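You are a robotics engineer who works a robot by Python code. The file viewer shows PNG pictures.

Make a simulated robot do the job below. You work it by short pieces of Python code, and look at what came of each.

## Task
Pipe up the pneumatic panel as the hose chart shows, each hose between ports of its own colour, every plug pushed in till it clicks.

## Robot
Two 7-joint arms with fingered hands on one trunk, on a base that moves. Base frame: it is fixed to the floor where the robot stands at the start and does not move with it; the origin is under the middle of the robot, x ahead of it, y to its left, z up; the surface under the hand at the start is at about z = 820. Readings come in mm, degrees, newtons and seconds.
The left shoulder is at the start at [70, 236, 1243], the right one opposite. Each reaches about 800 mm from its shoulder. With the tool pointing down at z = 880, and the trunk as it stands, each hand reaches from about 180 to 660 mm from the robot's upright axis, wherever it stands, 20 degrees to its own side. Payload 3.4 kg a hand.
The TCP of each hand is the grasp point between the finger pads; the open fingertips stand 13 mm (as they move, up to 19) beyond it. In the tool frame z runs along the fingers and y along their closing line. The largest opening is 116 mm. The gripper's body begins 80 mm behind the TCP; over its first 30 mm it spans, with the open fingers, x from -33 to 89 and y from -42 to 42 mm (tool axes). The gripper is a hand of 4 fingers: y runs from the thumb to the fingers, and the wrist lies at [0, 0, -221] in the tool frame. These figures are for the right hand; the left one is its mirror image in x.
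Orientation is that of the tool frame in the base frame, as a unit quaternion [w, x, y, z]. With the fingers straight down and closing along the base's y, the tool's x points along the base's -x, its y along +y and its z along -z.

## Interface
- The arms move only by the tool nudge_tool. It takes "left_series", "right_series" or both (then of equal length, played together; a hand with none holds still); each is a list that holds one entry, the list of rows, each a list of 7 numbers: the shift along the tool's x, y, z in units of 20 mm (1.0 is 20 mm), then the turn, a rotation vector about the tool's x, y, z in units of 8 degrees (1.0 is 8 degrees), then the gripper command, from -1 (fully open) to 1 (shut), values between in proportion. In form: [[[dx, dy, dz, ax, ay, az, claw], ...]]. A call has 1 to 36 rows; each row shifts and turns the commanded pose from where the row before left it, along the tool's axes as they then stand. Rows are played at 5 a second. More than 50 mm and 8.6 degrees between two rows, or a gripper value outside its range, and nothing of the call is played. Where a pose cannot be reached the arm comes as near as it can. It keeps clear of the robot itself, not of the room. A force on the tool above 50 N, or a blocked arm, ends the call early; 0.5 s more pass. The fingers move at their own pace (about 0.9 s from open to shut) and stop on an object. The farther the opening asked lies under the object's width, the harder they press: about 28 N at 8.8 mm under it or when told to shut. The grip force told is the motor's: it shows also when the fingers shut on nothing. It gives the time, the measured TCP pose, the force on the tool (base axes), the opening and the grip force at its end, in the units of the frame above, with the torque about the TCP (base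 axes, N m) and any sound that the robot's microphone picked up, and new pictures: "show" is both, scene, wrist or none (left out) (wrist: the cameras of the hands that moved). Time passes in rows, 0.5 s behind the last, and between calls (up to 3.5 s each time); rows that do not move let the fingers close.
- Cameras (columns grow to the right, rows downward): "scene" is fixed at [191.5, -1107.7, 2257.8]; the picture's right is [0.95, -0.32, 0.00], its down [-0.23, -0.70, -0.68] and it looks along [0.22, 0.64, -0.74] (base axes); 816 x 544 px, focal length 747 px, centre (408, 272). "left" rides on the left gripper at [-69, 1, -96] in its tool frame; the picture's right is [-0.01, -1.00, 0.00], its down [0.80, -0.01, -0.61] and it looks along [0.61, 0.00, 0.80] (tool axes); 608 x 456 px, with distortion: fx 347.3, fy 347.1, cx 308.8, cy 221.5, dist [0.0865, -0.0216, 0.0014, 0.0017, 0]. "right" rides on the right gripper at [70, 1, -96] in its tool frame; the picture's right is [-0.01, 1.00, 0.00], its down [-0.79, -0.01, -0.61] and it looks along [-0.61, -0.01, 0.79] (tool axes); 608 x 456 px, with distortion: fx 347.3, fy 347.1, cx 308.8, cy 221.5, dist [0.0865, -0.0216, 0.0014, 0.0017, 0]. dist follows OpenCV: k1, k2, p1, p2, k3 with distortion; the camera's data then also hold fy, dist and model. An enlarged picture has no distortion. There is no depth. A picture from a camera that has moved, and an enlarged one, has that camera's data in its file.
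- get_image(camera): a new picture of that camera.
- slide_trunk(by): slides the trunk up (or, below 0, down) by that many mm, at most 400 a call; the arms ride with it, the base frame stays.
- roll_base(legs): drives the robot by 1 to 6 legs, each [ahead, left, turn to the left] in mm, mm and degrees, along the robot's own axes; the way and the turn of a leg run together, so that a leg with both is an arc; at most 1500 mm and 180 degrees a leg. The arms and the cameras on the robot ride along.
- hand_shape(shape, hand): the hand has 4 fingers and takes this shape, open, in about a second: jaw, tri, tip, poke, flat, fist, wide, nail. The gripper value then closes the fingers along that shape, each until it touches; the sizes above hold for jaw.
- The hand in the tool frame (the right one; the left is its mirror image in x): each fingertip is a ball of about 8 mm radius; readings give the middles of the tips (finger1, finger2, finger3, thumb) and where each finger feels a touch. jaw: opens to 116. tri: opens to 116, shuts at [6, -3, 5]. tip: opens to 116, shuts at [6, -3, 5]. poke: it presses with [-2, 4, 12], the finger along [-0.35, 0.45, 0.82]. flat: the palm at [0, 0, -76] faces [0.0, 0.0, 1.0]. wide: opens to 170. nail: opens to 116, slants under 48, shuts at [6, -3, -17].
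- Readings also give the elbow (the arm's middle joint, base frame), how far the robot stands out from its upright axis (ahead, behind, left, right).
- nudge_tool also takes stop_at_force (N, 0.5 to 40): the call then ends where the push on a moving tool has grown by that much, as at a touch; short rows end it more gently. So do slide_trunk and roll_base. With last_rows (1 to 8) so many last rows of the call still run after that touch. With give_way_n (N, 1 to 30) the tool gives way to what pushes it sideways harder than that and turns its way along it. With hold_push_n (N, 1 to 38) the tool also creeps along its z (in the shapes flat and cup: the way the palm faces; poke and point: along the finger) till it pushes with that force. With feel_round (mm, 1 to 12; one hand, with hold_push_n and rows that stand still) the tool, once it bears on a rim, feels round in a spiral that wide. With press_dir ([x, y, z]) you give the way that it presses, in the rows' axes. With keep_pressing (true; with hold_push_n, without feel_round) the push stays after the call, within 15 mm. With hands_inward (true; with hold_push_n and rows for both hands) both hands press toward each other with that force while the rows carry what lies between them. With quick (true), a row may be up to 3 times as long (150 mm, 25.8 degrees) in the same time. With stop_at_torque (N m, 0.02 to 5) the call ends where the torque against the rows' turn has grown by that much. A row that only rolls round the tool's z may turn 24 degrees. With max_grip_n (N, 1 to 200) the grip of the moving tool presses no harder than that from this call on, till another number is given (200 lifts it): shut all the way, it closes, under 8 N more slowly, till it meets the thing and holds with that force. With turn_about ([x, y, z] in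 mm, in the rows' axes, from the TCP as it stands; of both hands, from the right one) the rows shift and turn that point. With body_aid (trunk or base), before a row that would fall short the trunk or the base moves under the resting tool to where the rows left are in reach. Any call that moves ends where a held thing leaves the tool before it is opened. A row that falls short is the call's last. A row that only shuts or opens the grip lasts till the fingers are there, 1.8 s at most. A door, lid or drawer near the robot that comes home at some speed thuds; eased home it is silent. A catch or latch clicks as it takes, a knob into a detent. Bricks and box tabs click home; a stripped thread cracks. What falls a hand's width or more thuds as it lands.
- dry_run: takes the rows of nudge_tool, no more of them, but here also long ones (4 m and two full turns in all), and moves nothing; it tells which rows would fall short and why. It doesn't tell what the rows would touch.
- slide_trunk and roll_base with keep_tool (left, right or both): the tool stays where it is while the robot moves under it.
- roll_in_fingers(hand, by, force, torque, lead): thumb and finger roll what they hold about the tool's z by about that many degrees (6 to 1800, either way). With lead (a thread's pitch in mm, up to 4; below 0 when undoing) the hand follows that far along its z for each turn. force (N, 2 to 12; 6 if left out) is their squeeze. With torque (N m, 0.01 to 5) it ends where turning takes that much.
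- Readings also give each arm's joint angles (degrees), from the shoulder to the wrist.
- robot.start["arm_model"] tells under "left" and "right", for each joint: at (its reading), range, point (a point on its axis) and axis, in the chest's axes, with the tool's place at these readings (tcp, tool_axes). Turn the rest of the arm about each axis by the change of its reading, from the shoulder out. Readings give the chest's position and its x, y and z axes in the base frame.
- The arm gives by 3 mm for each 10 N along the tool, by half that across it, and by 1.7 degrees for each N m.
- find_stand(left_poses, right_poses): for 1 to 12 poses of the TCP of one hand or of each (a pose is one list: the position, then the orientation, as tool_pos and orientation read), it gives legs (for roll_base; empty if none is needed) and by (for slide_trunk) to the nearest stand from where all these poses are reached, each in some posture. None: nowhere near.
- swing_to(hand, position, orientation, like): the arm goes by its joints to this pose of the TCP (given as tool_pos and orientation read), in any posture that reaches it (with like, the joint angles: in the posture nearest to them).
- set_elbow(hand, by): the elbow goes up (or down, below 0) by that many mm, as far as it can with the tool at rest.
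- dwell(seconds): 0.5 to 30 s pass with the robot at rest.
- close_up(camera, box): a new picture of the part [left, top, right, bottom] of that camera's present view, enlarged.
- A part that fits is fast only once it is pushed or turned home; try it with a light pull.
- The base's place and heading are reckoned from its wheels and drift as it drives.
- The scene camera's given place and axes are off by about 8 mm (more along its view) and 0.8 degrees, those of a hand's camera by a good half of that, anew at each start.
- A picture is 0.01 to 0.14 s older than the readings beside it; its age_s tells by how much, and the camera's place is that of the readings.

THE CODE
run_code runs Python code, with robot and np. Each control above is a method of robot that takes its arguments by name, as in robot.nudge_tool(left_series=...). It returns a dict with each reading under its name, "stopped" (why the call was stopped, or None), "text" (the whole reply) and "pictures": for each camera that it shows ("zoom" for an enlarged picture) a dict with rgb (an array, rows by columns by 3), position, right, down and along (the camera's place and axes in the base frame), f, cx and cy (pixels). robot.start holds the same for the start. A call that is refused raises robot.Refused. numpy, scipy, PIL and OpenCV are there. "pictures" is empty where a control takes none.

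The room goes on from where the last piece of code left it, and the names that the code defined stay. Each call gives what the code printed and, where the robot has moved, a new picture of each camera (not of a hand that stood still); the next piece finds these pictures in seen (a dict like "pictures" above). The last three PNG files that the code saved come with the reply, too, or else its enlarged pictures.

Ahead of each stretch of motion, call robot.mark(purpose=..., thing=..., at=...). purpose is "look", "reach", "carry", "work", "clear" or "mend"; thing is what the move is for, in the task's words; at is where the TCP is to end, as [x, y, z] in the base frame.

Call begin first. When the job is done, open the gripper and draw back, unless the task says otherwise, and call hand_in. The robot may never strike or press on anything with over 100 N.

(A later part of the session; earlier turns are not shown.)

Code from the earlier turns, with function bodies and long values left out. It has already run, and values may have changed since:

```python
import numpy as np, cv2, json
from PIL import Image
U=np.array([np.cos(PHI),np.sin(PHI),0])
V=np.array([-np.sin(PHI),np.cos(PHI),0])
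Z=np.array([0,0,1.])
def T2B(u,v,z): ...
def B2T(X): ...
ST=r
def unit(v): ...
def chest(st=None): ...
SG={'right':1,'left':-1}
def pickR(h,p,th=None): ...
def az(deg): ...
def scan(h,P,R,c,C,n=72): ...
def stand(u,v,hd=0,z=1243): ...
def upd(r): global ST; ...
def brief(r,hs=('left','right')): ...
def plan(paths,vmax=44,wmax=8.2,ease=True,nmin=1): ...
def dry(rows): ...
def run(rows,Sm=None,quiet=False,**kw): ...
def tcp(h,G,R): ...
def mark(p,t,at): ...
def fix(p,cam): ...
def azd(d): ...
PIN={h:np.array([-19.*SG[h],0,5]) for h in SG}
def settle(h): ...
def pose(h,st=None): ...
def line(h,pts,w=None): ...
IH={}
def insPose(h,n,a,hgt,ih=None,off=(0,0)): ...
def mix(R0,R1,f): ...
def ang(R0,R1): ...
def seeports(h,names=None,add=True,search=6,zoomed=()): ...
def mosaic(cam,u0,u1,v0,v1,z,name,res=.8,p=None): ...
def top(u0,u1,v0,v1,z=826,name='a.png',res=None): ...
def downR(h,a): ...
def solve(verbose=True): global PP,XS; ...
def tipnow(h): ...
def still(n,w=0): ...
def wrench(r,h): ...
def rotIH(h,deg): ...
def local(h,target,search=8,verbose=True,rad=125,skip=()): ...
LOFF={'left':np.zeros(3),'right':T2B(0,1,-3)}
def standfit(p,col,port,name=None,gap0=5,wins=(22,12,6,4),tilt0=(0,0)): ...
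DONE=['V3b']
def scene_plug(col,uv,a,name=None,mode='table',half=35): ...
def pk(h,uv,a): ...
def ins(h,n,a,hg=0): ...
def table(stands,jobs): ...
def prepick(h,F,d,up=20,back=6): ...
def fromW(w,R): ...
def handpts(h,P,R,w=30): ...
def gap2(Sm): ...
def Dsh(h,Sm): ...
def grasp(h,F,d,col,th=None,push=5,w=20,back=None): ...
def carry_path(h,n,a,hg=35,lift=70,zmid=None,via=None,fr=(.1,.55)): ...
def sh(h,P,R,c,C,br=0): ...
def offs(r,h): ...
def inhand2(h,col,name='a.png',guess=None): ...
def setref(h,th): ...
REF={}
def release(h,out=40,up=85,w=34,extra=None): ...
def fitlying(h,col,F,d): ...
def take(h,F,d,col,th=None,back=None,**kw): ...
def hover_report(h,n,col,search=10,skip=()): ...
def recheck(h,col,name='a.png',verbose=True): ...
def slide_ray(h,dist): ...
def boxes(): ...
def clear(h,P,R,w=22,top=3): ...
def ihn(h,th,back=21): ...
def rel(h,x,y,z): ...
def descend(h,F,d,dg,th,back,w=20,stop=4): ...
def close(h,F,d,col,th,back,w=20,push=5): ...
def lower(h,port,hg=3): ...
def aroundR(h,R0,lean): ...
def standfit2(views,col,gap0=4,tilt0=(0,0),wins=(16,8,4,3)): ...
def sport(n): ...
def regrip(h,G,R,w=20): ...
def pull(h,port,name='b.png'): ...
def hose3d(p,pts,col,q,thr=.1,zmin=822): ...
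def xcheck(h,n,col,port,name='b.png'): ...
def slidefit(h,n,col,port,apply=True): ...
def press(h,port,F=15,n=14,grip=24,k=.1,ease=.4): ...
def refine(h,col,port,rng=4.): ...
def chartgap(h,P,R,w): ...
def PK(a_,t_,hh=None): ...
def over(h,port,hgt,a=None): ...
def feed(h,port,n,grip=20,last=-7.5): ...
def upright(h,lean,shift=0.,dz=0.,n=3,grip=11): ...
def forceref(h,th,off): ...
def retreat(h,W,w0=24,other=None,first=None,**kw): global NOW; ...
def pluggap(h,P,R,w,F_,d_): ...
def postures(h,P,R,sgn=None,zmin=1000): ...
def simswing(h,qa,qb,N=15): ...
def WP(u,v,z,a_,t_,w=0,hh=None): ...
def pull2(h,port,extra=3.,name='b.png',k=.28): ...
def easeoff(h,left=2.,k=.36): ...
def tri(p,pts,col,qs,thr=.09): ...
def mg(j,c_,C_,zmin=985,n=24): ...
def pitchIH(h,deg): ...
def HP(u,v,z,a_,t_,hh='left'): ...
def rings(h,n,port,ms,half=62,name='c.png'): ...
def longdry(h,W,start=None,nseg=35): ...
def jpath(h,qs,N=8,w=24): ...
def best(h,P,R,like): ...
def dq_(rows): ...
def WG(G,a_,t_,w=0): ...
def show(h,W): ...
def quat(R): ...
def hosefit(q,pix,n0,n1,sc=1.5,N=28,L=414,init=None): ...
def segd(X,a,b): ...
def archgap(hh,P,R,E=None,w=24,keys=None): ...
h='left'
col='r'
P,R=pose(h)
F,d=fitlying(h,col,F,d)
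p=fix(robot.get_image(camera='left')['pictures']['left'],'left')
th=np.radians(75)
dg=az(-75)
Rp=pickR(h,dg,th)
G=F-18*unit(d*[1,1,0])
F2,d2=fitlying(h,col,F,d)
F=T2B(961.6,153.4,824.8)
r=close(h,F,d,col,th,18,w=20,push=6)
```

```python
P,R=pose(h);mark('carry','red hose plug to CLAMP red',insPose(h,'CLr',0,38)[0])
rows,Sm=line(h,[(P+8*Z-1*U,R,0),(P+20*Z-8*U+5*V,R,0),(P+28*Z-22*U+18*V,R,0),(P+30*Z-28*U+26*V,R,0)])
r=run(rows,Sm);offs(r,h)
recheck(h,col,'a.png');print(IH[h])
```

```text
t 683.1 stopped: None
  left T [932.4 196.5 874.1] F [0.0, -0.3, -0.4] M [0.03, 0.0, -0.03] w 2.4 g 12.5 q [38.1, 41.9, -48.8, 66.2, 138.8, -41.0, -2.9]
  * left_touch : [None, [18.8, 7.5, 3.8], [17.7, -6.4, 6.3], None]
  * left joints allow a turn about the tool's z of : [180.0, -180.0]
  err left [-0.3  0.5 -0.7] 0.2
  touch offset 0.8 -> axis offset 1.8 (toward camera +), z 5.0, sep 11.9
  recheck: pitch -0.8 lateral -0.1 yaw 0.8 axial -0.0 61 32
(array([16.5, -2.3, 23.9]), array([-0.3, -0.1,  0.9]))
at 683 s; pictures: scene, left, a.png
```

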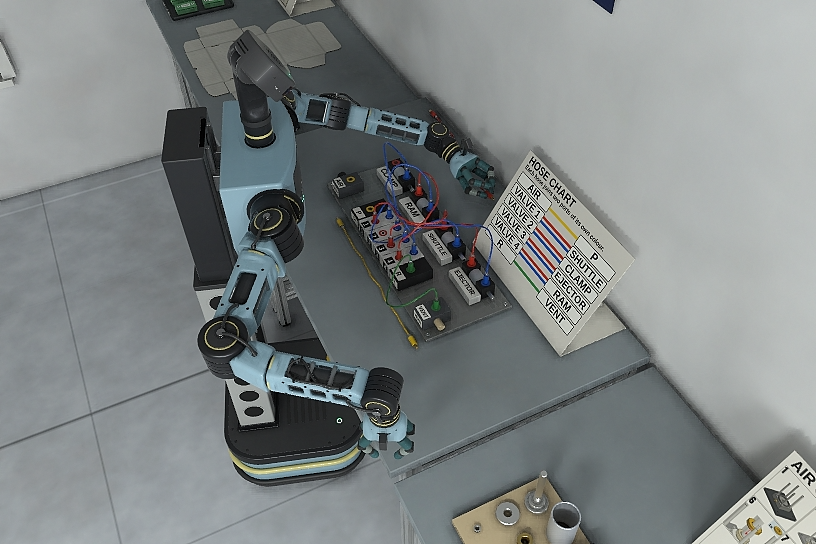

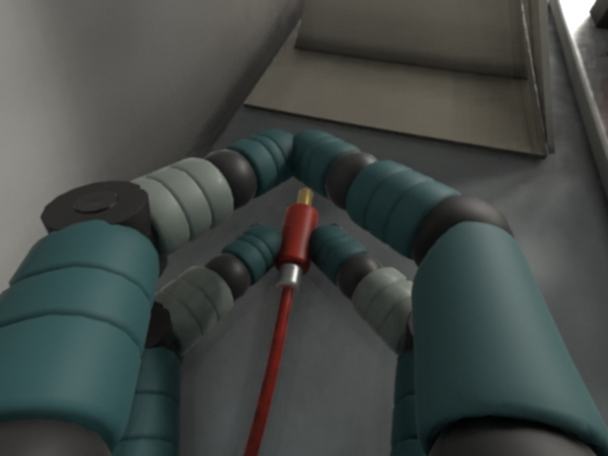

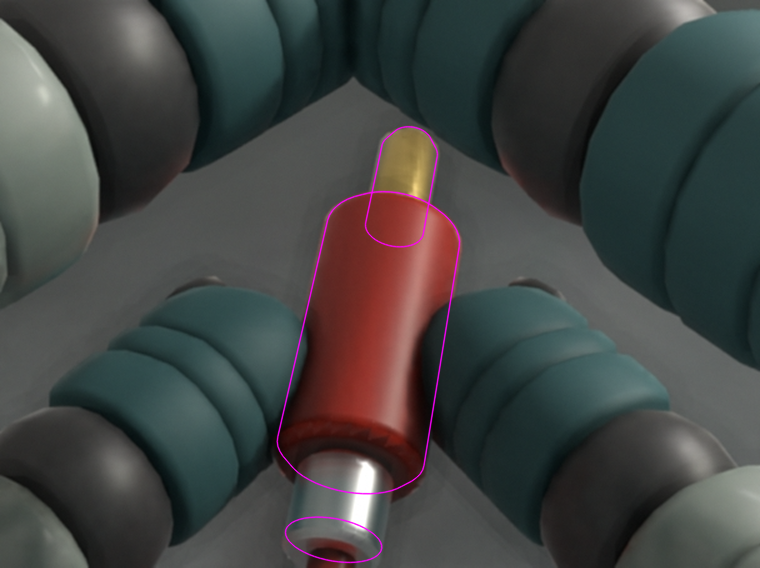

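```python
Ft0,dt0=IH[h];forceref(h,np.radians(74.5),-1.5);print(IH[h])
W=[WP(885,320,915,-70,62),WP(812,500,935,-65,52),WP(690,585,930,-55,45),WP(560,585,910,-45,42)]
rows,Sm=plan({h:W});print(dq_(rows),Dsh(h,Sm));print([clear(h,p_,r_,10,1)[0][:2] for p_,r_ in zip(*Sm[h][:2])])
c,C=chest()
for p_,r_ in list(zip(*Sm[h][:2]))[::3]+[(Sm[h][0][-1],Sm[h][1][-1])]:
    for z_ in(1175,1325):
        c_,C_=stand(279,229,-18,z_);o,D=scan(h,p_,r_,c_,C_,24);o=[x for x in o if x[1][4]>0 and x[1][5]<0]
        if o:b=max(o,key=lambda x:x[0]);print(z_,int(D),'mg %d'%b[0],b[1].round(),B2T(b[2]).round(),end=' || ')
        else:print(z_,int(D),None,end=' || ')
    print()
W2=[WP(610,555,935,-30,25),WP(700,485,968,-10,0),(*insPose(h,'CLr',0,38),0)]
S_=longdry(h,W+W2)
```

```text
ref [15.6 -2.3 22.8] behind 18.2
(array([15.6, -2.3, 22.8]), array([-0.3, -0.1,  1. ]))
every row is in reach [521, 502, 472, 445, 425, 413, 407, 404, 401, 391, 379, 364, 340, 311, 287, 274, 269]
[(42, 'wall'), (49, 'wall'), (63, 'wall'), (76, 'plugCLb'), (62, 'plugCLb'), (55, 'plugCLb'), (68, 'plugCLb'), (71, 'CL'), (72, 'CL'), (85, 'CL'), (107, 'CL'), (125, 'CL'), (132, 'plate'), (123, 'airknob'), (117, 'airknob'), (113, 'airknob'), (112, 'airknob')]
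1175 520 mg 52 [ 30.  30. -24.  64. 111. -52.   6.] [598. 507. 978.] || 1325 605 None || 
1175 445 mg 52 [ 15.  45. -10.  91.  99. -55.  31.] [554. 590. 994.] || 1325 518 mg 54 [ 15.  31. -12.  65. 102. -55.   2.] [ 549.  534. 1104.] || 
1175 407 mg 41 [-13.  62.  14. 102. 109. -57.  33.] [ 497.  666. 1053.] || 1325 470 mg 54 [ -5.  50.  -4.  83. 109. -52.  10.] [ 499.  627. 1148.] || 
1175 390 mg 33 [-27.  47.  45. 107.  98. -81.  33.] [ 430.  653. 1012.] || 1325 447 mg 42 [-23.  39.  29.  91.  94. -71.  13.] [ 424.  624. 1129.] || 
1175 339 mg 22 [-44.  30.  67. 120.  97. -90.  32.] [ 330.  627. 1005.] || 1325 399 mg 31 [-34.  18.  52. 105.  81. -84.  11.] [ 334.  573. 1107.] || 
1175 273 mg 8 [-53.   2.  79. 135.  96. -94.  26.] [ 231.  534. 1005.] || 1325 348 mg 15 [-39.  -8.  65. 118.  74. -90.   3.] [ 262.  473. 1105.] || 
1175 267 mg 7 [-53.  -2.  80. 137.  96. -94.  24.] [ 221.  516. 1007.] || 1325 345 mg 13 [-53.  -4.  58. 118.  83. -77.   4.] [ 224.  502. 1148.] || 
left hand would fall short: row 24, 25, 26, 27, 28, 29, 30, 31, 32, 33, 34, 35 (row 24: joint 4 at its end (1 is at the shoulder); short by 17.0 mm and 5.0 degrees; another posture of the arm reaches the last pose; with body_aid the robot looks for a place from which the rows are in reach)
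at 683 s; pictures: scene
```

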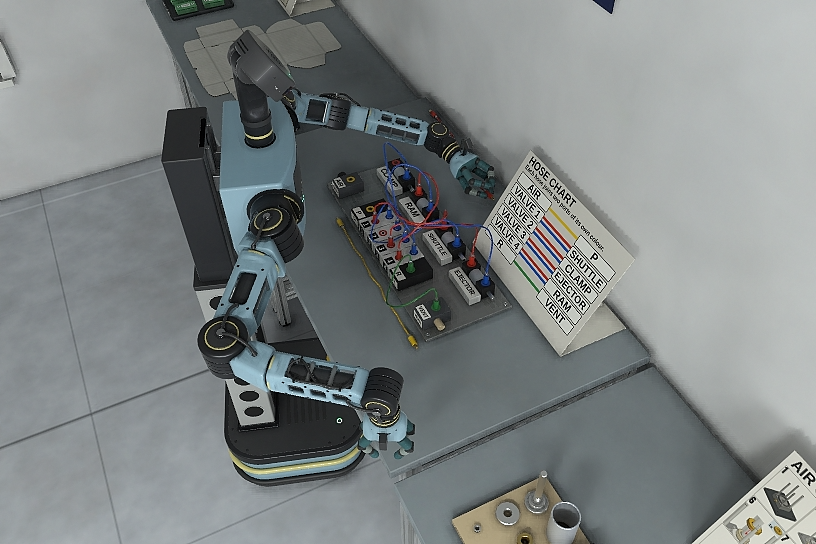

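```python
r=upd(robot.slide_trunk(by=135));brief(r,['left']);c,C=chest();print(B2T(c))
recheck(h,col,'a.png')
W=[WP(885,330,975,-72,58),WP(810,505,955,-70,40),WP(690,585,935,-65,24),WP(562,590,915,-58,12)]
W2=[WP(615,560,935,-42,3),WP(700,490,965,-18,-9),(*insPose(h,'CLr',0,38),0)]
S_=longdry(h,W+W2);print(Dsh(h,S_))
rows,Sm=plan({h:W});print(dq_(rows),Dsh(h,Sm));print([clear(h,p_,r_,10,1)[0][:2] for p_,r_ in zip(*Sm[h][:2])],[archgap(h,p_,r_)[0] for p_,r_ in zip(*Sm[h][:2])])
```

```text
t 685.2 stopped: None
  left T [ 932.5  197.2 1009.1] F [0.8, 0.1, 0.3] M [-0.03, 0.0, -0.03] w 2.4 g 12.2 q [38.4, 42.1, -49.7, 66.0, 140.1, -41.0, -3.8]
  * left_touch : [None, [19.0, 6.6, 3.5], [17.4, -6.4, 6.1], None]
[ 284.4  226.5 1310.5]
  recheck: pitch -0.8 lateral -0.1 yaw 0.6 axial -0.2 61 32
every row is in reach
[520, 506, 493, 481, 470, 460, 454, 449, 446, 444, 441, 438, 432, 422, 412, 401, 387, 371, 351, 333, 317, 301, 285, 277, 274, 275, 280, 288, 300, 314, 332, 352, 373, 396, 422, 450]
every row is in reach [520, 508, 487, 469, 455, 448, 444, 439, 431, 415, 396, 371, 339, 310, 291, 281]
[(43, 'wall'), (50, 'wall'), (65, 'wall'), (80, 'wall'), (95, 'wall'), (95, 'plugCLb'), (104, 'plugCLb'), (94, 'CL'), (97, 'CL'), (110, 'CL'), (118, 'CL'), (127, 'CL'), (118, 'airknob'), (105, 'airknob'), (101, 'airknob'), (101, 'airknob')] [118, 109, 99, 95, 76, 77, 94, 109, 125, 144, 166, 186, 188, 188, 192, 195]
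at 686 s; pictures: scene, right, left, a.png
```

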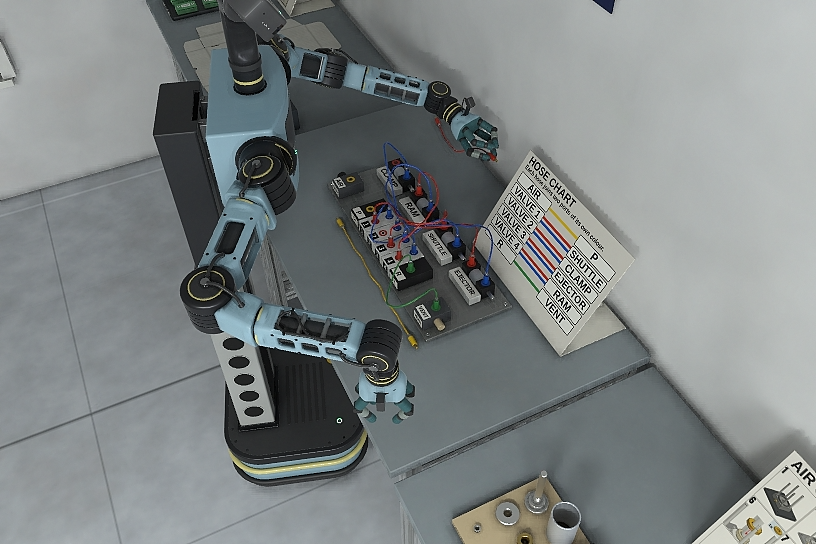

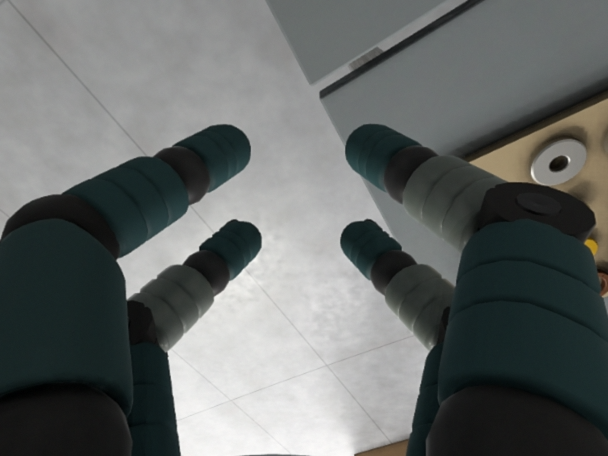

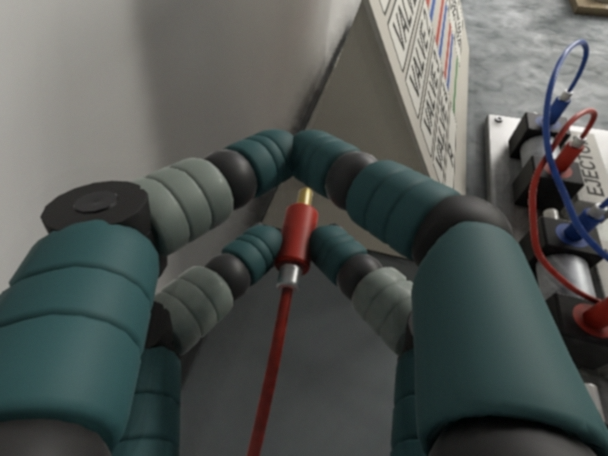

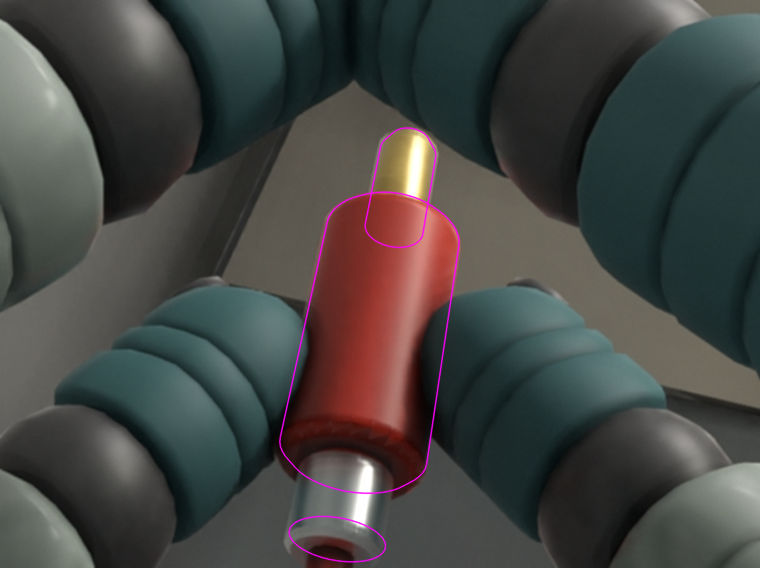

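```python
top(850,1040,380,740,name='c.png')
rows,Sm=plan({h:W},vmax=40)
if dry(rows):
    mark('carry','red hose, drawing its other plug off the wall',Sm[h][0][-1])
    r=run(rows,Sm);recheck(h,col,'a.png');top(480,1040,300,740,name='b.png')
```

```text
17 rows; every row is in reach
t 690.5 stopped: None
  left T [569.5 574.7 923.3] F [0.1, -0.7, -0.6] M [-0.03, 0.03, 0.04] w 1.9 g 11.6 q [-7.6, 124.8, -72.5, 134.3, 134.0, 4.8, 16.2]
  * left_touch : [None, [19.1, 6.4, 4.3], [18.1, -6.4, 4.4], None]
  * left joints allow a turn about the tool's z of : [230.0, -180.0]
  err left [-1.9 -0.1 -1.6] 0.4
  recheck: pitch -2.1 lateral -0.2 yaw 3.9 axial -0.2 59 32
at 690 s; pictures: scene, left, c.png, a.png, b.png
```

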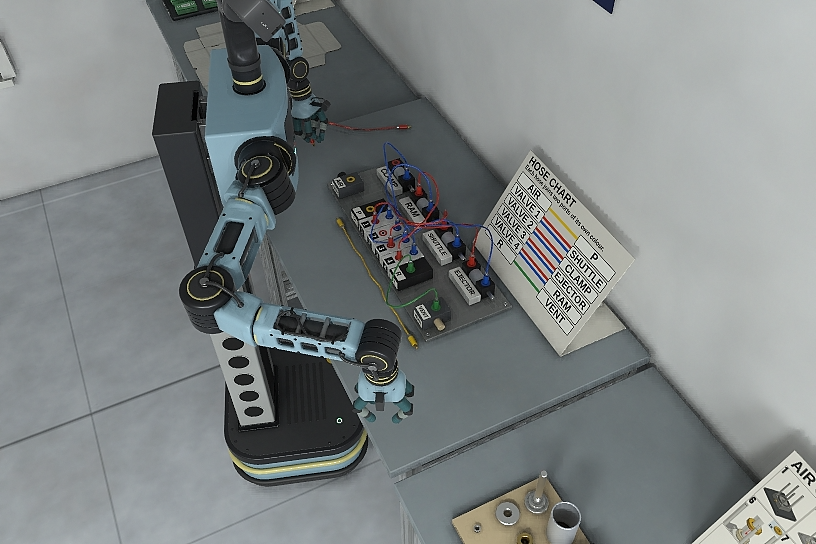

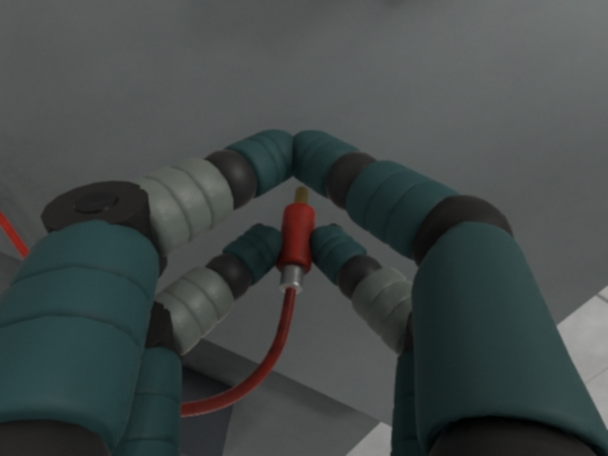

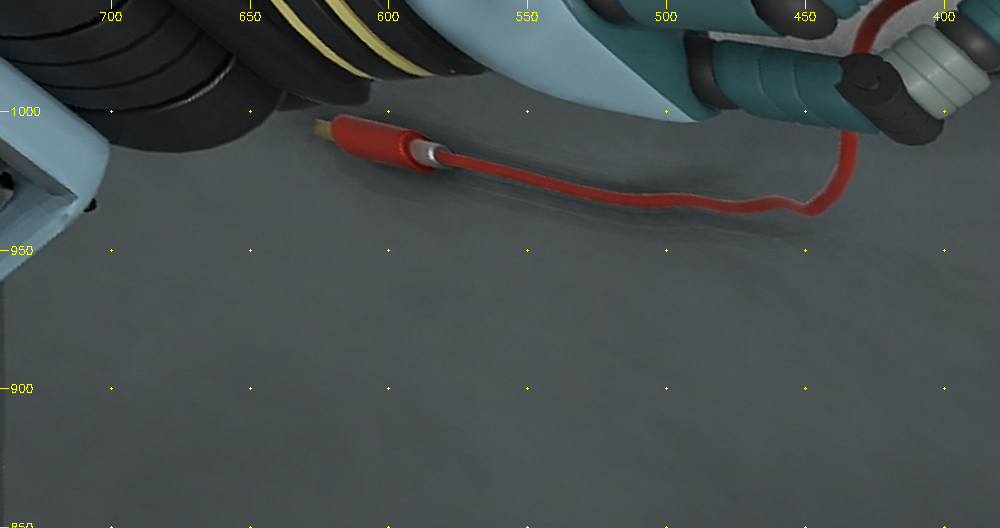

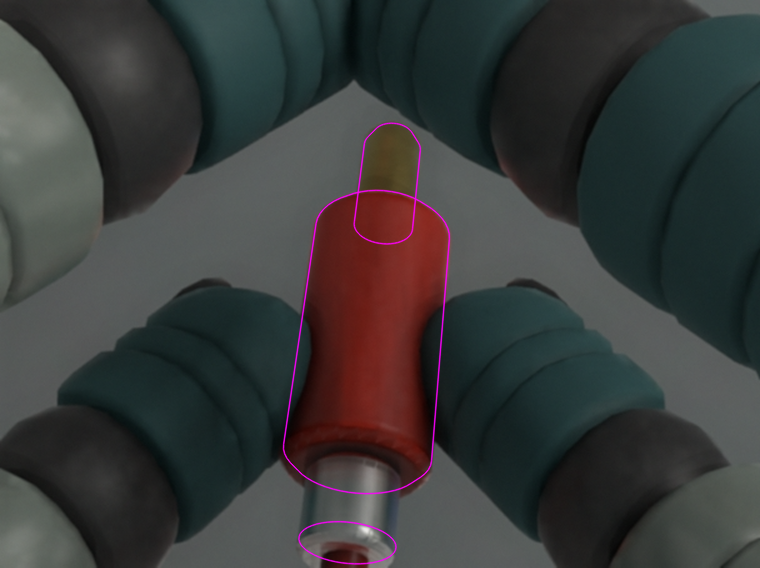

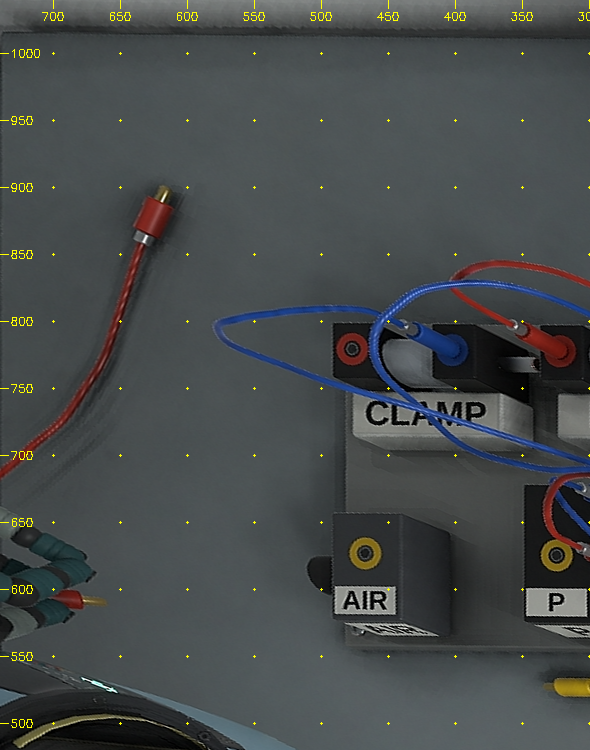

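```python
c,C=chest();print(B2T(np.array(ST['left_elbow'])),ST['left_joint angles'])
Ph,Rh=insPose(h,'CLr',0,38);Ph=Ph+LOFF[h]
W2=[WP(615,560,935,-42,3),WP(700,490,965,-18,-9),(Ph,Rh,0)]
for p_,r_,_ in [(*pose(h),0)]+W2:
    o,D=scan(h,p_,r_,c,C,18);print(int(D))
    for b in o:
        if b[0]>5:print('   mg %d'%b[0],b[1].round(),'elbow',B2T(b[2]).round())
```

```text
[ 524.4  653.3 1442.1] [-7.6, 124.8, -72.5, 134.3, 134.0, 4.8, 16.2]
281
   mg 6 [  89.  141. -130.  134.   70.  -53.   45.] elbow [ 292.  673. 1296.]
   mg 6 [  89.  141. -130.  134. -110.   53. -135.] elbow [ 292.  673. 1296.]
   mg 10 [  67.  130. -120.  134.   74.  -36.   53.] elbow [ 350.  692. 1359.]
   mg 10 [  67.  130. -120.  134. -106.   36. -127.] elbow [ 350.  692. 1359.]
   mg 10 [  37.  123. -102.  134.   75.  -19.   62.] elbow [ 423.  688. 1408.]
   mg 10 [  37.  123. -102.  134. -105.   19. -118.] elbow [ 423.  688. 1408.]
   mg 10 [  1. 123. -78. 134.  31.  -4. 117.] elbow [ 501.  662. 1437.]
   mg 10 [   1.  123.  -78.  134. -149.    4.  -63.] elbow [ 501.  662. 1437.]
   mg 10 [ 151.   50.  121.  134.  -74.  -16. -128.] elbow [ 575.  616. 1443.]
   mg 10 [151.  50. 121. 134. 106.  16.  52.] elbow [ 575.  616. 1443.]
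   mg 10 [ -29.  130.  -59.  134.  -74.  -16. -128.] elbow [ 575.  616. 1443.]
   mg 10 [-29. 130. -59. 134. 106.  16.  52.] elbow [ 575.  616. 1443.]
   mg 10 [ 129.   39.  130.  134.  -75.  -33. -116.] elbow [ 637.  557. 1424.]
   mg 10 [129.  39. 130. 134. 105.  33.  64.] elbow [ 637.  557. 1424.]
   mg 5 [ -51.  141.  -50.  134.  -75.  -33. -116.] elbow [ 637.  557. 1424.]
   mg 5 [-51. 141. -50. 134. 105.  33.  64.] elbow [ 637.  557. 1424.]
   mg 10 [ 113.   26.  133.  134.  -71.  -49. -109.] elbow [ 679.  491. 1385.]
   mg 10 [113.  26. 133. 134. 109.  49.  71.] elbow [ 679.  491. 1385.]
   mg 10 [  98.   13.  132.  134.  -66.  -66. -101.] elbow [ 695.  427. 1328.]
   mg 10 [ 98.  13. 132. 134. 114.  66.  79.] elbow [ 695.  427. 1328.]
   mg 10 [ 83.   1. 128. 134. -58. -81. -92.] elbow [ 684.  371. 1261.]
   mg 10 [ 83.   1. 128. 134. 122.  81.  88.] elbow [ 684.  371. 1261.]
   mg 10 [ 67. -10. 120. 134. -49. -95. -82.] elbow [ 648.  332. 1192.]
   mg 10 [ 67. -10. 120. 134. 131.  95.  98.] elbow [ 648.  332. 1192.]
   mg 5 [ -29.  -10.   59.  134.   33. -109.    4.] elbow [ 303.  448. 1063.]
   mg 10 [-44.   1.  52. 134.  46. -98.  17.] elbow [ 261.  514. 1103.]
   mg 9 [ -44.    1.   52.  134. -134.   98. -163.] elbow [ 261.  514. 1103.]
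   mg 6 [-59.  13.  48. 134.  56. -84.  28.] elbow [ 245.  578. 1160.]
   mg 6 [ -59.   13.   48.  134. -124.   84. -152.] elbow [ 245.  578. 1160.]
278
   mg 7 [ 117.  135. -139.  134.   57.  -81.   76.] elbow [ 344.  675. 1210.]
   mg 7 [ 117.  135. -139.  134. -123.   81. -104.] elbow [ 344.  675. 1210.]
   mg 9 [  94.  121. -127.  134.   64.  -66.   85.] elbow [ 383.  702. 1284.]
   mg 9 [  94.  121. -127.  134. -116.   66.  -95.] elbow [ 383.  702. 1284.]
   mg 9 [ 56. 114. -99. 134.  69. -50.  93.] elbow [ 435.  702. 1355.]
   mg 9 [  56.  114.  -99.  134. -111.   50.  -87.] elbow [ 435.  702. 1355.]
   mg 9 [ 11. 117. -63. 134.  72. -33. 102.] elbow [ 495.  675. 1413.]
   mg 9 [  11.  117.  -63.  134. -108.   33.  -78.] elbow [ 495.  675. 1413.]
   mg 8 [162.  52. 135. 134.  69. -16. 116.] elbow [ 556.  625. 1452.]
   mg 8 [ 162.   52.  135.  134. -111.   16.  -64.] elbow [ 556.  625. 1452.]
   mg 9 [-18. 128. -45. 134.  69. -16. 116.] elbow [ 556.  625. 1452.]
   mg 9 [ -18.  128.  -45.  134. -111.   16.  -64.] elbow [ 556.  625. 1452.]
   mg 5 [ 144.   37.  142.  134.  -18.   -5. -147.] elbow [ 609.  557. 1467.]
   mg 7 [118.   7. 140. 134. -72. -36. -72.] elbow [ 671.  402. 1421.]
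   mg 7 [118.   7. 140. 134. 108.  36. 108.] elbow [ 671.  402. 1421.]
   mg 9 [105.  -7. 134. 134. -69. -53. -63.] elbow [ 672.  334. 1365.]
   mg 9 [105.  -7. 134. 134. 111.  53. 117.] elbow [ 672.  334. 1365.]
   mg 8 [ -35.   15.   38.  134.   36. -107.   52.] elbow [ 325.  556. 1086.]
   mg 8 [ -35.   15.   38.  134. -144.  107. -128.] elbow [ 325.  556. 1086.]
   mg 9 [-48.  30.  37. 134.  48. -95.  65.] elbow [ 324.  624. 1141.]
   mg 9 [ -48.   30.   37.  134. -132.   95. -115.] elbow [ 324.  624. 1141.]
356
   mg 14 [  -7.   63.   -2.  116.   66. -101.  115.] elbow [ 510.  659. 1185.]
   mg 14 [  -7.   63.   -2.  116. -114.  101.  -65.] elbow [ 510.  659. 1185.]
   mg 28 [  6.  81. -25. 116.  78. -85. 120.] elbow [ 535.  675. 1259.]
   mg 28 [   6.   81.  -25.  116. -102.   85.  -60.] elbow [ 535.  675. 1259.]
   mg 17 [-49. 101.  21. 116.  89. -69. 121.] elbow [ 564.  665. 1331.]
   mg 17 [-49. 101.  21. 116. -91.  69. -58.] elbow [ 564.  665. 1331.]
   mg 27 [-38. 118.   2. 116. 102. -53. 120.] elbow [ 593.  628. 1395.]
   mg 27 [-38. 118.   2. 116. -78.  53. -60.] elbow [ 593.  628. 1395.]
   mg 11 [-39. 135.  -7. 116. 120. -38. 112.] elbow [ 618.  570. 1443.]
   mg 11 [-39. 135.  -7. 116. -60.  38. -68.] elbow [ 618.  570. 1443.]
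453
   mg 9 [  32.   51.  -39.   89.   66. -106.  131.] elbow [ 596.  583. 1164.]
   mg 9 [  32.   51.  -39.   89. -115.  106.  -49.] elbow [ 596.  583. 1164.]
   mg 21 [ 53.  59. -69.  89.  81. -93. 135.] elbow [ 619.  598. 1221.]
   mg 21 [ 53.  59. -69.  89. -99.  93. -45.] elbow [ 619.  598. 1221.]
   mg 35 [  81.   60. -108.   89.   96.  -80.  135.] elbow [ 641.  592. 1279.]
   mg 35 [  81.   60. -108.   89.  -84.   80.  -45.] elbow [ 641.  592. 1279.]
   mg 7 [ 103.   51. -139.   89.  112.  -67.  132.] elbow [ 660.  564. 1332.]
   mg 7 [ 103.   51. -139.   89.  -68.   67.  -48.] elbow [ 660.  564. 1332.]
   mg 5 [ 104.  -17.  142.   89. -128.  -57.   62.] elbow [ 652.  289. 1356.]
   mg 5 [ 104.  -17.  142.   89.   52.   57. -118.] elbow [ 652.  289. 1356.]
at 690 s; pictures: none, as the robot has not moved
```

```python
q0=np.array(ST['left_joint angles'])
n='CLr'
for a_ in(0,):
  Ph,Rh=insPose(h,'CLr',a_,42);Ph=Ph+LOFF[h]
  for like in([53,59,-69,89,81,-93,135],[68,60,-90,89,88,-86,135],[81,60,-108,89,96,-80,135]):
    qb=best(h,Ph,Rh,np.array(like));print(a_,qb.round())
    for p_,r_,w_ in jpath(h,[q0,qb],N=10):
        g=p_+r_@PIN[h];print('   ',B2T(g).round(),'wrist',B2T(p_-221*r_[:,2]).round(),'lean %.0f'%np.degrees(np.arccos(-r_[2,2])),'xaz %.0f'%azd(r_[:,0]*SG[h]),clear(h,p_,r_,10,1)[0][:2],archgap(h,p_,r_,w=10)[0])
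```

```text
0 [ 53.  60. -70.  89.  82. -93. 135.]
    [564. 560. 901.] wrist [ 565.  610. 1122.] lean 17 xaz -51 (72, 'airknob') 177
    [573. 534. 890.] wrist [ 591.  602. 1106.] lean 21 xaz -45 (48, 'airknob') 155
    [584. 512. 882.] wrist [ 620.  590. 1092.] lean 24 xaz -40 (31, 'airknob') 134
    [599. 493. 878.] wrist [ 651.  574. 1083.] lean 26 xaz -37 (18, 'AIR') 113
    [617. 479. 876.] wrist [ 684.  554. 1079.] lean 26 xaz -33 (7, 'AIR') 95
    [639. 466. 877.] wrist [ 718.  530. 1080.] lean 25 xaz -30 (10, 'AIR') 81
    [666. 455. 884.] wrist [ 752.  503. 1088.] lean 23 xaz -25 (9, 'CLlabel') 63
    [695. 444. 896.] wrist [ 785.  472. 1102.] lean 21 xaz -19 (7, 'CL') 34
    [726. 434. 915.] wrist [ 816.  440. 1123.] lean 19 xaz -10 (25, 'CL') 23
    [757. 423. 942.] wrist [ 843.  405. 1151.] lean 18 xaz -0 (48, 'plugCLb') 27
0 [ 68.  61. -89.  89.  89. -87. 135.]
    [563. 564. 901.] wrist [ 562.  613. 1122.] lean 17 xaz -49 (75, 'airknob') 182
    [571. 538. 889.] wrist [ 585.  608. 1105.] lean 21 xaz -42 (51, 'airknob') 164
    [581. 515. 880.] wrist [ 611.  597. 1089.] lean 25 xaz -36 (31, 'airknob') 145
    [593. 494. 874.] wrist [ 641.  582. 1078.] lean 27 xaz -31 (18, 'AIR') 125
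    [609. 476. 872.] wrist [ 674.  562. 1071.] lean 28 xaz -28 (3, 'AIR') 104
    [630. 461. 873.] wrist [ 709.  537. 1071.] lean 28 xaz -25 (4, 'AIR') 87
    [655. 448. 879.] wrist [ 745.  508. 1079.] lean 26 xaz -22 (4, 'CLlabel') 66
    [685. 438. 891.] wrist [ 780.  476. 1094.] lean 23 xaz -17 (9, 'CL') 35
    [720. 430. 912.] wrist [ 813.  441. 1118.] lean 20 xaz -9 (22, 'CL') 19
    [757. 423. 942.] wrist [ 843.  405. 1151.] lean 18 xaz -0 (48, 'plugCLb') 27
0 [  83.   60. -109.   89.   97.  -80.  135.]
    [562. 566. 900.] wrist [ 558.  615. 1121.] lean 17 xaz -47 (77, 'airknob') 185
    [568. 540. 887.] wrist [ 577.  611. 1102.] lean 22 xaz -38 (51, 'airknob') 170
    [575. 513. 876.] wrist [ 601.  601. 1084.] lean 26 xaz -31 (27, 'airknob') 151
    [586. 487. 869.] wrist [ 630.  584. 1069.] lean 29 xaz -27 (10, 'airknob') 130
    [600. 464. 866.] wrist [ 663.  562. 1061.] lean 31 xaz -24 (-4, 'AIR') 106
    [619. 446. 867.] wrist [ 699.  536. 1059.] lean 31 xaz -22 (-4, 'airknob') 83
    [644. 433. 873.] wrist [ 737.  506. 1067.] lean 29 xaz -20 (1, 'AIR') 63
    [676. 425. 886.] wrist [ 774.  473. 1085.] lean 25 xaz -16 (8, 'CLlabel') 31
    [714. 422. 908.] wrist [ 810.  439. 1113.] lean 21 xaz -9 (17, 'CL') 10
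    [757. 423. 941.] wrist [ 843.  405. 1151.] lean 18 xaz -0 (48, 'plugCLb') 27
at 690 s; pictures: none, as the robot has not moved
```

```python
for via in[(745,475,990,-5,-14),(750,462,1000,0,-16)]:
  Pv,Rv,_=WP(*via)
  for like in([30,68,-50,100,80,-90,135],[50,66,-70,100,84,-86,135]):
    qb=best(h,Pv,Rv,np.array(like));print(via,qb.round())
    for p_,r_,w_ in jpath(h,[q0,qb],N=8):
        g=p_+r_@PIN[h];print('   ',B2T(g).round(),'wrist',B2T(p_-221*r_[:,2]).round(),'lean %.0f'%np.degrees(np.arccos(-r_[2,2])),'xaz %.0f'%azd(r_[:,0]*SG[h]),clear(h,p_,r_,10,1)[0][:2],archgap(h,p_,r_,w=10)[0])
```

```text
(745, 475, 990, -5, -14) [ 36.  72. -45. 101.  83. -96. 127.]
    [569. 547. 905.] wrist [ 575.  602. 1125.] lean 18 xaz -52 (66, 'airknob') 165
    [582. 515. 902.] wrist [ 611.  587. 1115.] lean 23 xaz -48 (49, 'airknob') 134
    [600. 495. 904.] wrist [ 648.  569. 1113.] lean 25 xaz -44 (42, 'AIR') 109
    [623. 483. 910.] wrist [ 686.  550. 1117.] lean 24 xaz -41 (42, 'AIR') 93
    [651. 477. 921.] wrist [ 723.  529. 1130.] lean 22 xaz -36 (54, 'AIR') 86
    [683. 476. 937.] wrist [ 758.  508. 1149.] lean 19 xaz -29 (58, 'CL') 66
    [715. 475. 960.] wrist [ 790.  488. 1174.] lean 15 xaz -18 (78, 'CL') 67
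    [745. 475. 990.] wrist [ 818.  469. 1205.] lean 14 xaz -5 (105, 'CL') 83
(745, 475, 990, -5, -14) [ 47.  75. -59. 101.  86. -93. 127.]
    [569. 551. 906.] wrist [ 573.  606. 1126.] lean 18 xaz -51 (70, 'airknob') 169
    [582. 522. 903.] wrist [ 607.  594. 1116.] lean 22 xaz -45 (53, 'airknob') 143
    [599. 502. 904.] wrist [ 643.  578. 1113.] lean 24 xaz -41 (45, 'AIR') 120
    [620. 489. 909.] wrist [ 680.  560. 1116.] lean 25 xaz -37 (43, 'AIR') 105
    [647. 482. 919.] wrist [ 718.  539. 1127.] lean 23 xaz -33 (54, 'AIR') 92
    [678. 479. 935.] wrist [ 754.  517. 1145.] lean 19 xaz -26 (58, 'CL') 71
    [712. 477. 958.] wrist [ 788.  493. 1171.] lean 16 xaz -17 (76, 'CL') 68
    [745. 475. 990.] wrist [ 818.  469. 1205.] lean 14 xaz -5 (105, 'CL') 83
(750, 462, 1000, 0, -16) [  35.   68.  -41.   98.   82. -101.  131.]
    [570. 544. 904.] wrist [ 578.  601. 1123.] lean 18 xaz -52 (64, 'airknob') 162
    [585. 511. 901.] wrist [ 616.  584. 1113.] lean 23 xaz -47 (46, 'airknob') 130
    [604. 488. 904.] wrist [ 656.  565. 1111.] lean 25 xaz -43 (37, 'AIR') 103
    [629. 475. 911.] wrist [ 696.  544. 1117.] lean 25 xaz -39 (43, 'AIR') 88
    [659. 468. 924.] wrist [ 734.  522. 1131.] lean 23 xaz -34 (54, 'CLlabel') 73
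    [691. 465. 943.] wrist [ 770.  501. 1153.] lean 20 xaz -26 (58, 'CL') 55
    [723. 464. 968.] wrist [ 803.  480. 1180.] lean 17 xaz -14 (83, 'CL') 64
    [ 750.  462. 1000.] wrist [ 831.  462. 1212.] lean 16 xaz -0 (113, 'CL') 81
(750, 462, 1000, 0, -16) [ 54.  73. -64.  98.  89. -94. 132.]
    [570. 552. 905.] wrist [ 573.  607. 1125.] lean 18 xaz -50 (70, 'airknob') 170
    [584. 522. 902.] wrist [ 608.  596. 1115.] lean 23 xaz -43 (53, 'airknob') 145
    [602. 501. 903.] wrist [ 646.  581. 1111.] lean 25 xaz -37 (44, 'AIR') 123
    [624. 486. 909.] wrist [ 685.  562. 1114.] lean 26 xaz -33 (43, 'AIR') 109
    [651. 476. 921.] wrist [ 725.  541. 1126.] lean 24 xaz -28 (53, 'CLlabel') 84
    [683. 470. 939.] wrist [ 764.  516. 1146.] lean 21 xaz -22 (57, 'CL') 63
    [716. 466. 965.] wrist [ 799.  490. 1175.] lean 18 xaz -12 (79, 'CL') 65
    [ 750.  462. 1000.] wrist [ 831.  462. 1212.] lean 16 xaz -0 (113, 'CL') 81
at 690 s; pictures: none, as the robot has not moved
```

```python
Pv,Rv,_=WP(746,472,990,-4,-14);qb=best(h,Pv,Rv,np.array([50,72,-64,100,86,-92,128]));print(qb.round())
mark('carry','red hose plug to CLAMP red',insPose(h,'CLr',0,38)[0])
r=upd(robot.swing_to(hand=h,position=[float(x) for x in Pv],orientation=quat(Rv),like=[float(x) for x in qb]));brief(r,[h])
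recheck(h,col,'a.png')
port=local(h,n,search=10,skip=tuple(DONE));print(B2T(port) if port is not None else None)
```

```text
[ 48.  74. -60. 100.  86. -92. 128.]
t 693.4 stopped: None
  left T [765.4 470.1 989.2] F [0.0, -0.1, 0.4] M [-0.05, 0.0, 0.02] w 1.9 g 12.1 q [45.9, 75.0, -58.0, 101.8, 86.2, -92.2, 128.5]
  * left_touch : [None, [19.3, 6.2, 4.0], [17.9, -6.6, 4.3], None]
  recheck: pitch -4.6 lateral -0.4 yaw 5.8 axial -0.1 59 33
  local shift [-2.7 -8.5  2.6] rot [0. 0. 0.] [('CLr', 72, 0.0, 11.5)]
[755.2 421.6 871.8]
at 693 s; pictures: scene, left, a.png
```

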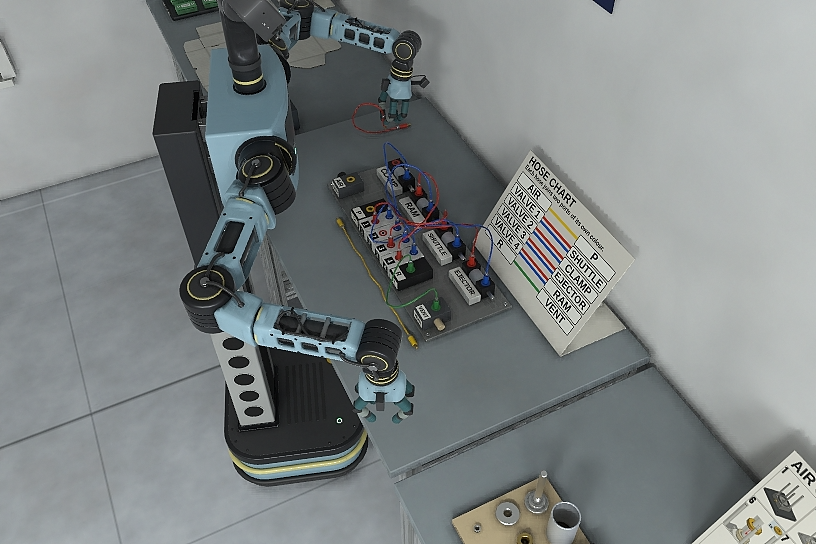

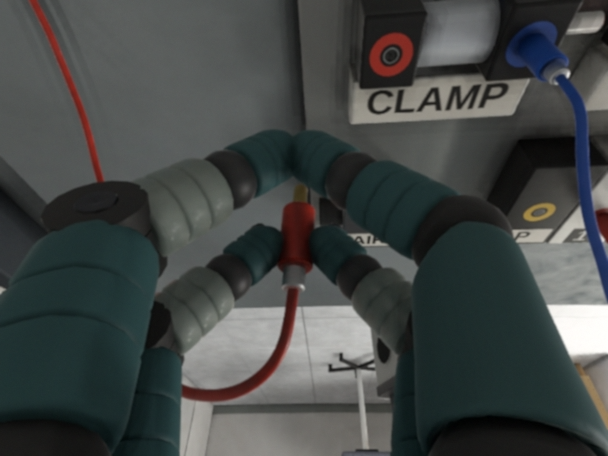

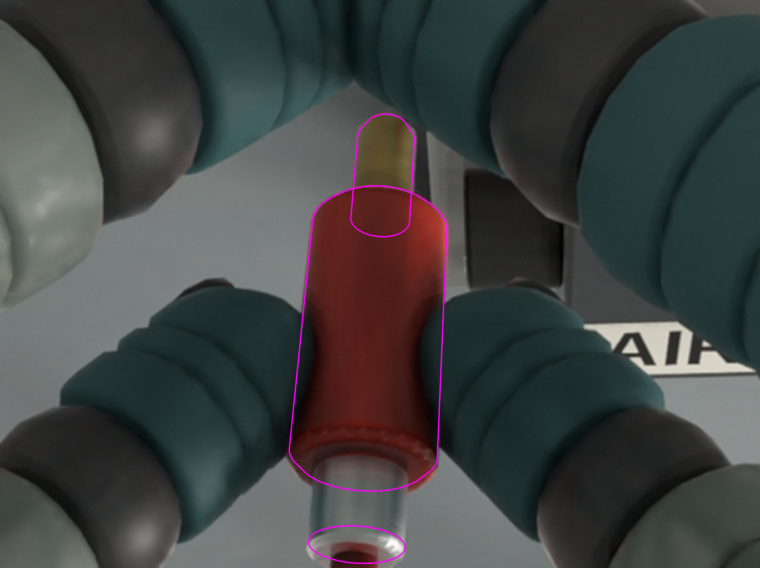

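```python
port=local(h,n,search=6,skip=());print(B2T(port))
slide_ray(h,-1.5)
P1,R1=over(h,port,45);P2,R2=over(h,port,12)
rows,Sm=plan({h:[(P1+6*V,R1,0),(P2,R2,0)]},vmax=36);print([clear(h,p_,r_,10,1)[0][:2] for p_,r_ in zip(*Sm[h][:2])],[archgap(h,p_,r_,w=10)[0] for p_,r_ in zip(*Sm[h][:2])])
if dry(rows):
    r=run(rows,Sm);recheck(h,col,'c.png');slide_ray(h,-1.5)
    p_=refine(h,col,port);print(B2T(p_-port));slidefit(h,n,col,p_,apply=False)
```

```text
local shift [-2.5 -8.4  3. ] rot [-0. -0. -0.] [('CLr', 72, 0.1, 11.48), ('CLb', 58, 0.2, 11.55)]
[755.4 421.7 872.2]
[(103, 'CL'), (81, 'plugCLb'), (52, 'plugCLb'), (27, 'CL')] [81, 55, 31, 16]
3 rows; every row is in reach
t 694.6 stopped: None
  left T [776.4 421.1 913.5] F [-0.2, -0.6, 0.3] M [-0.01, -0.01, -0.02] w 1.9 g 12.4 q [47.7, 56.4, -65.5, 84.7, 79.4, -93.4, 129.6]
  * left_touch : [None, [19.0, 5.3, 4.3], [17.9, -6.2, 5.0], None]
  * left joints allow a turn about the tool's z of : [300.0, -40.0]
  err left [-1.1  2.2  0.9] 0.3
  recheck: pitch -4.7 lateral -0.4 yaw 5.8 axial 0.0 60 33
  ring shift u -1.6 v 0.7, area 0 mm2, spread u 0.0 v 0.0
[-1.6  0.7  0. ]
  slide 0.1 (range -0.2..0.5)
at 695 s; pictures: scene, left, c.png, b.png, a.png
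```

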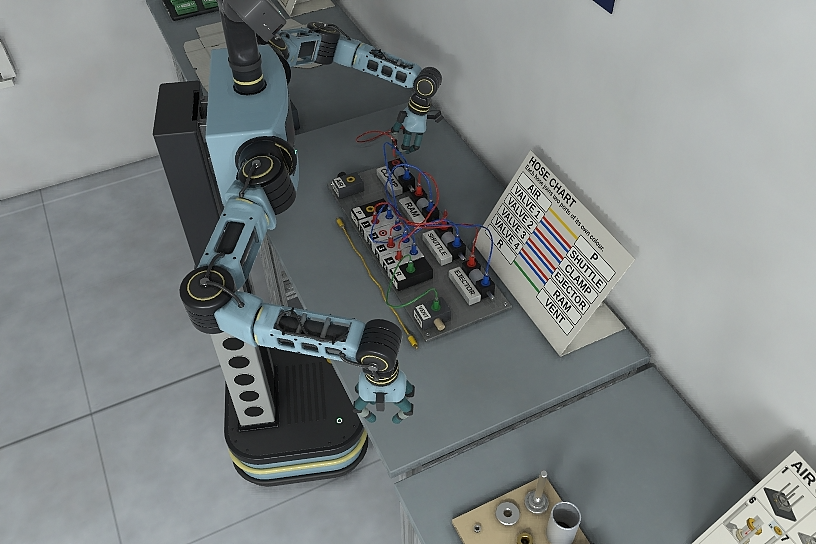

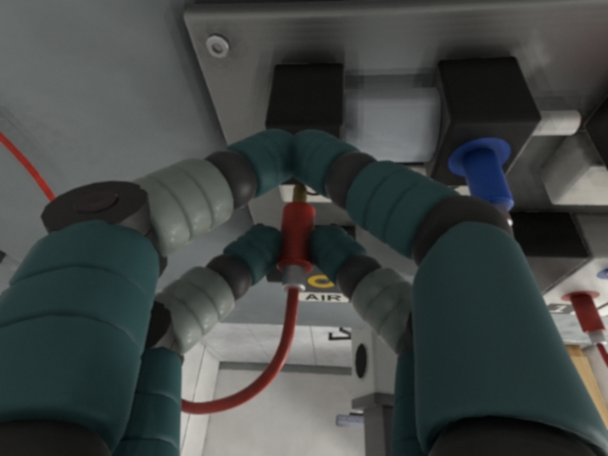

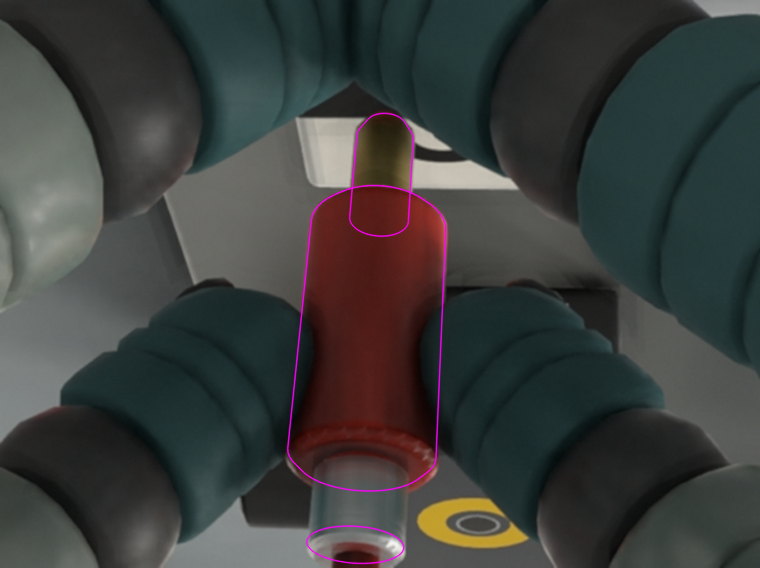

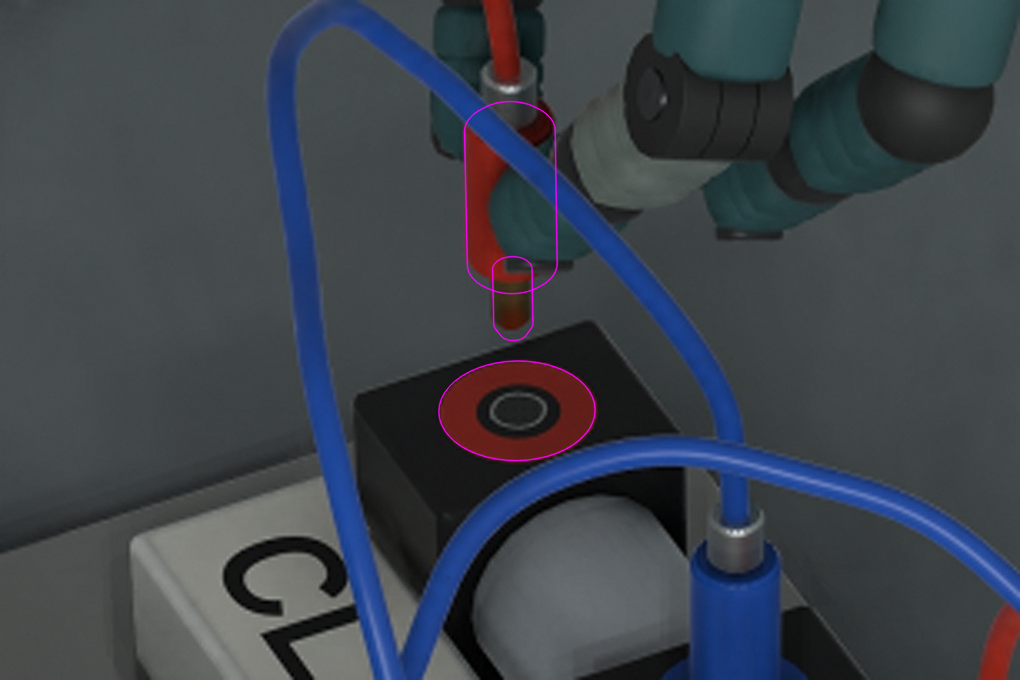

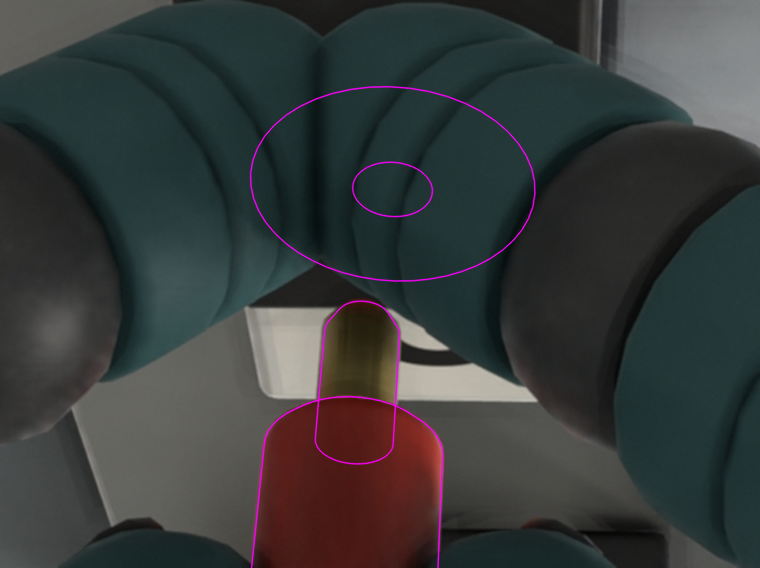

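```python
p2=local(h,n,search=6,skip=('CLr',));print(B2T(p2),B2T(p2-port))
pm=.5*(p2+port)
s_=slidefit(h,n,col,pm,apply=False);print('port - tip',B2T(pm-tipnow(h)[0]))
```

```text
local shift [-0.9 -7.1  3.4] rot [-0. -0. -0.] [('CLb', 57, 0.0, 11.5)]
[757.  423.  872.6] [1.6 1.3 0.4]
  slide -2.6 (range -3.0..-2.2)
port - tip [  2.   -1.6 -12.5]
at 695 s; pictures: b.png, a.png
```

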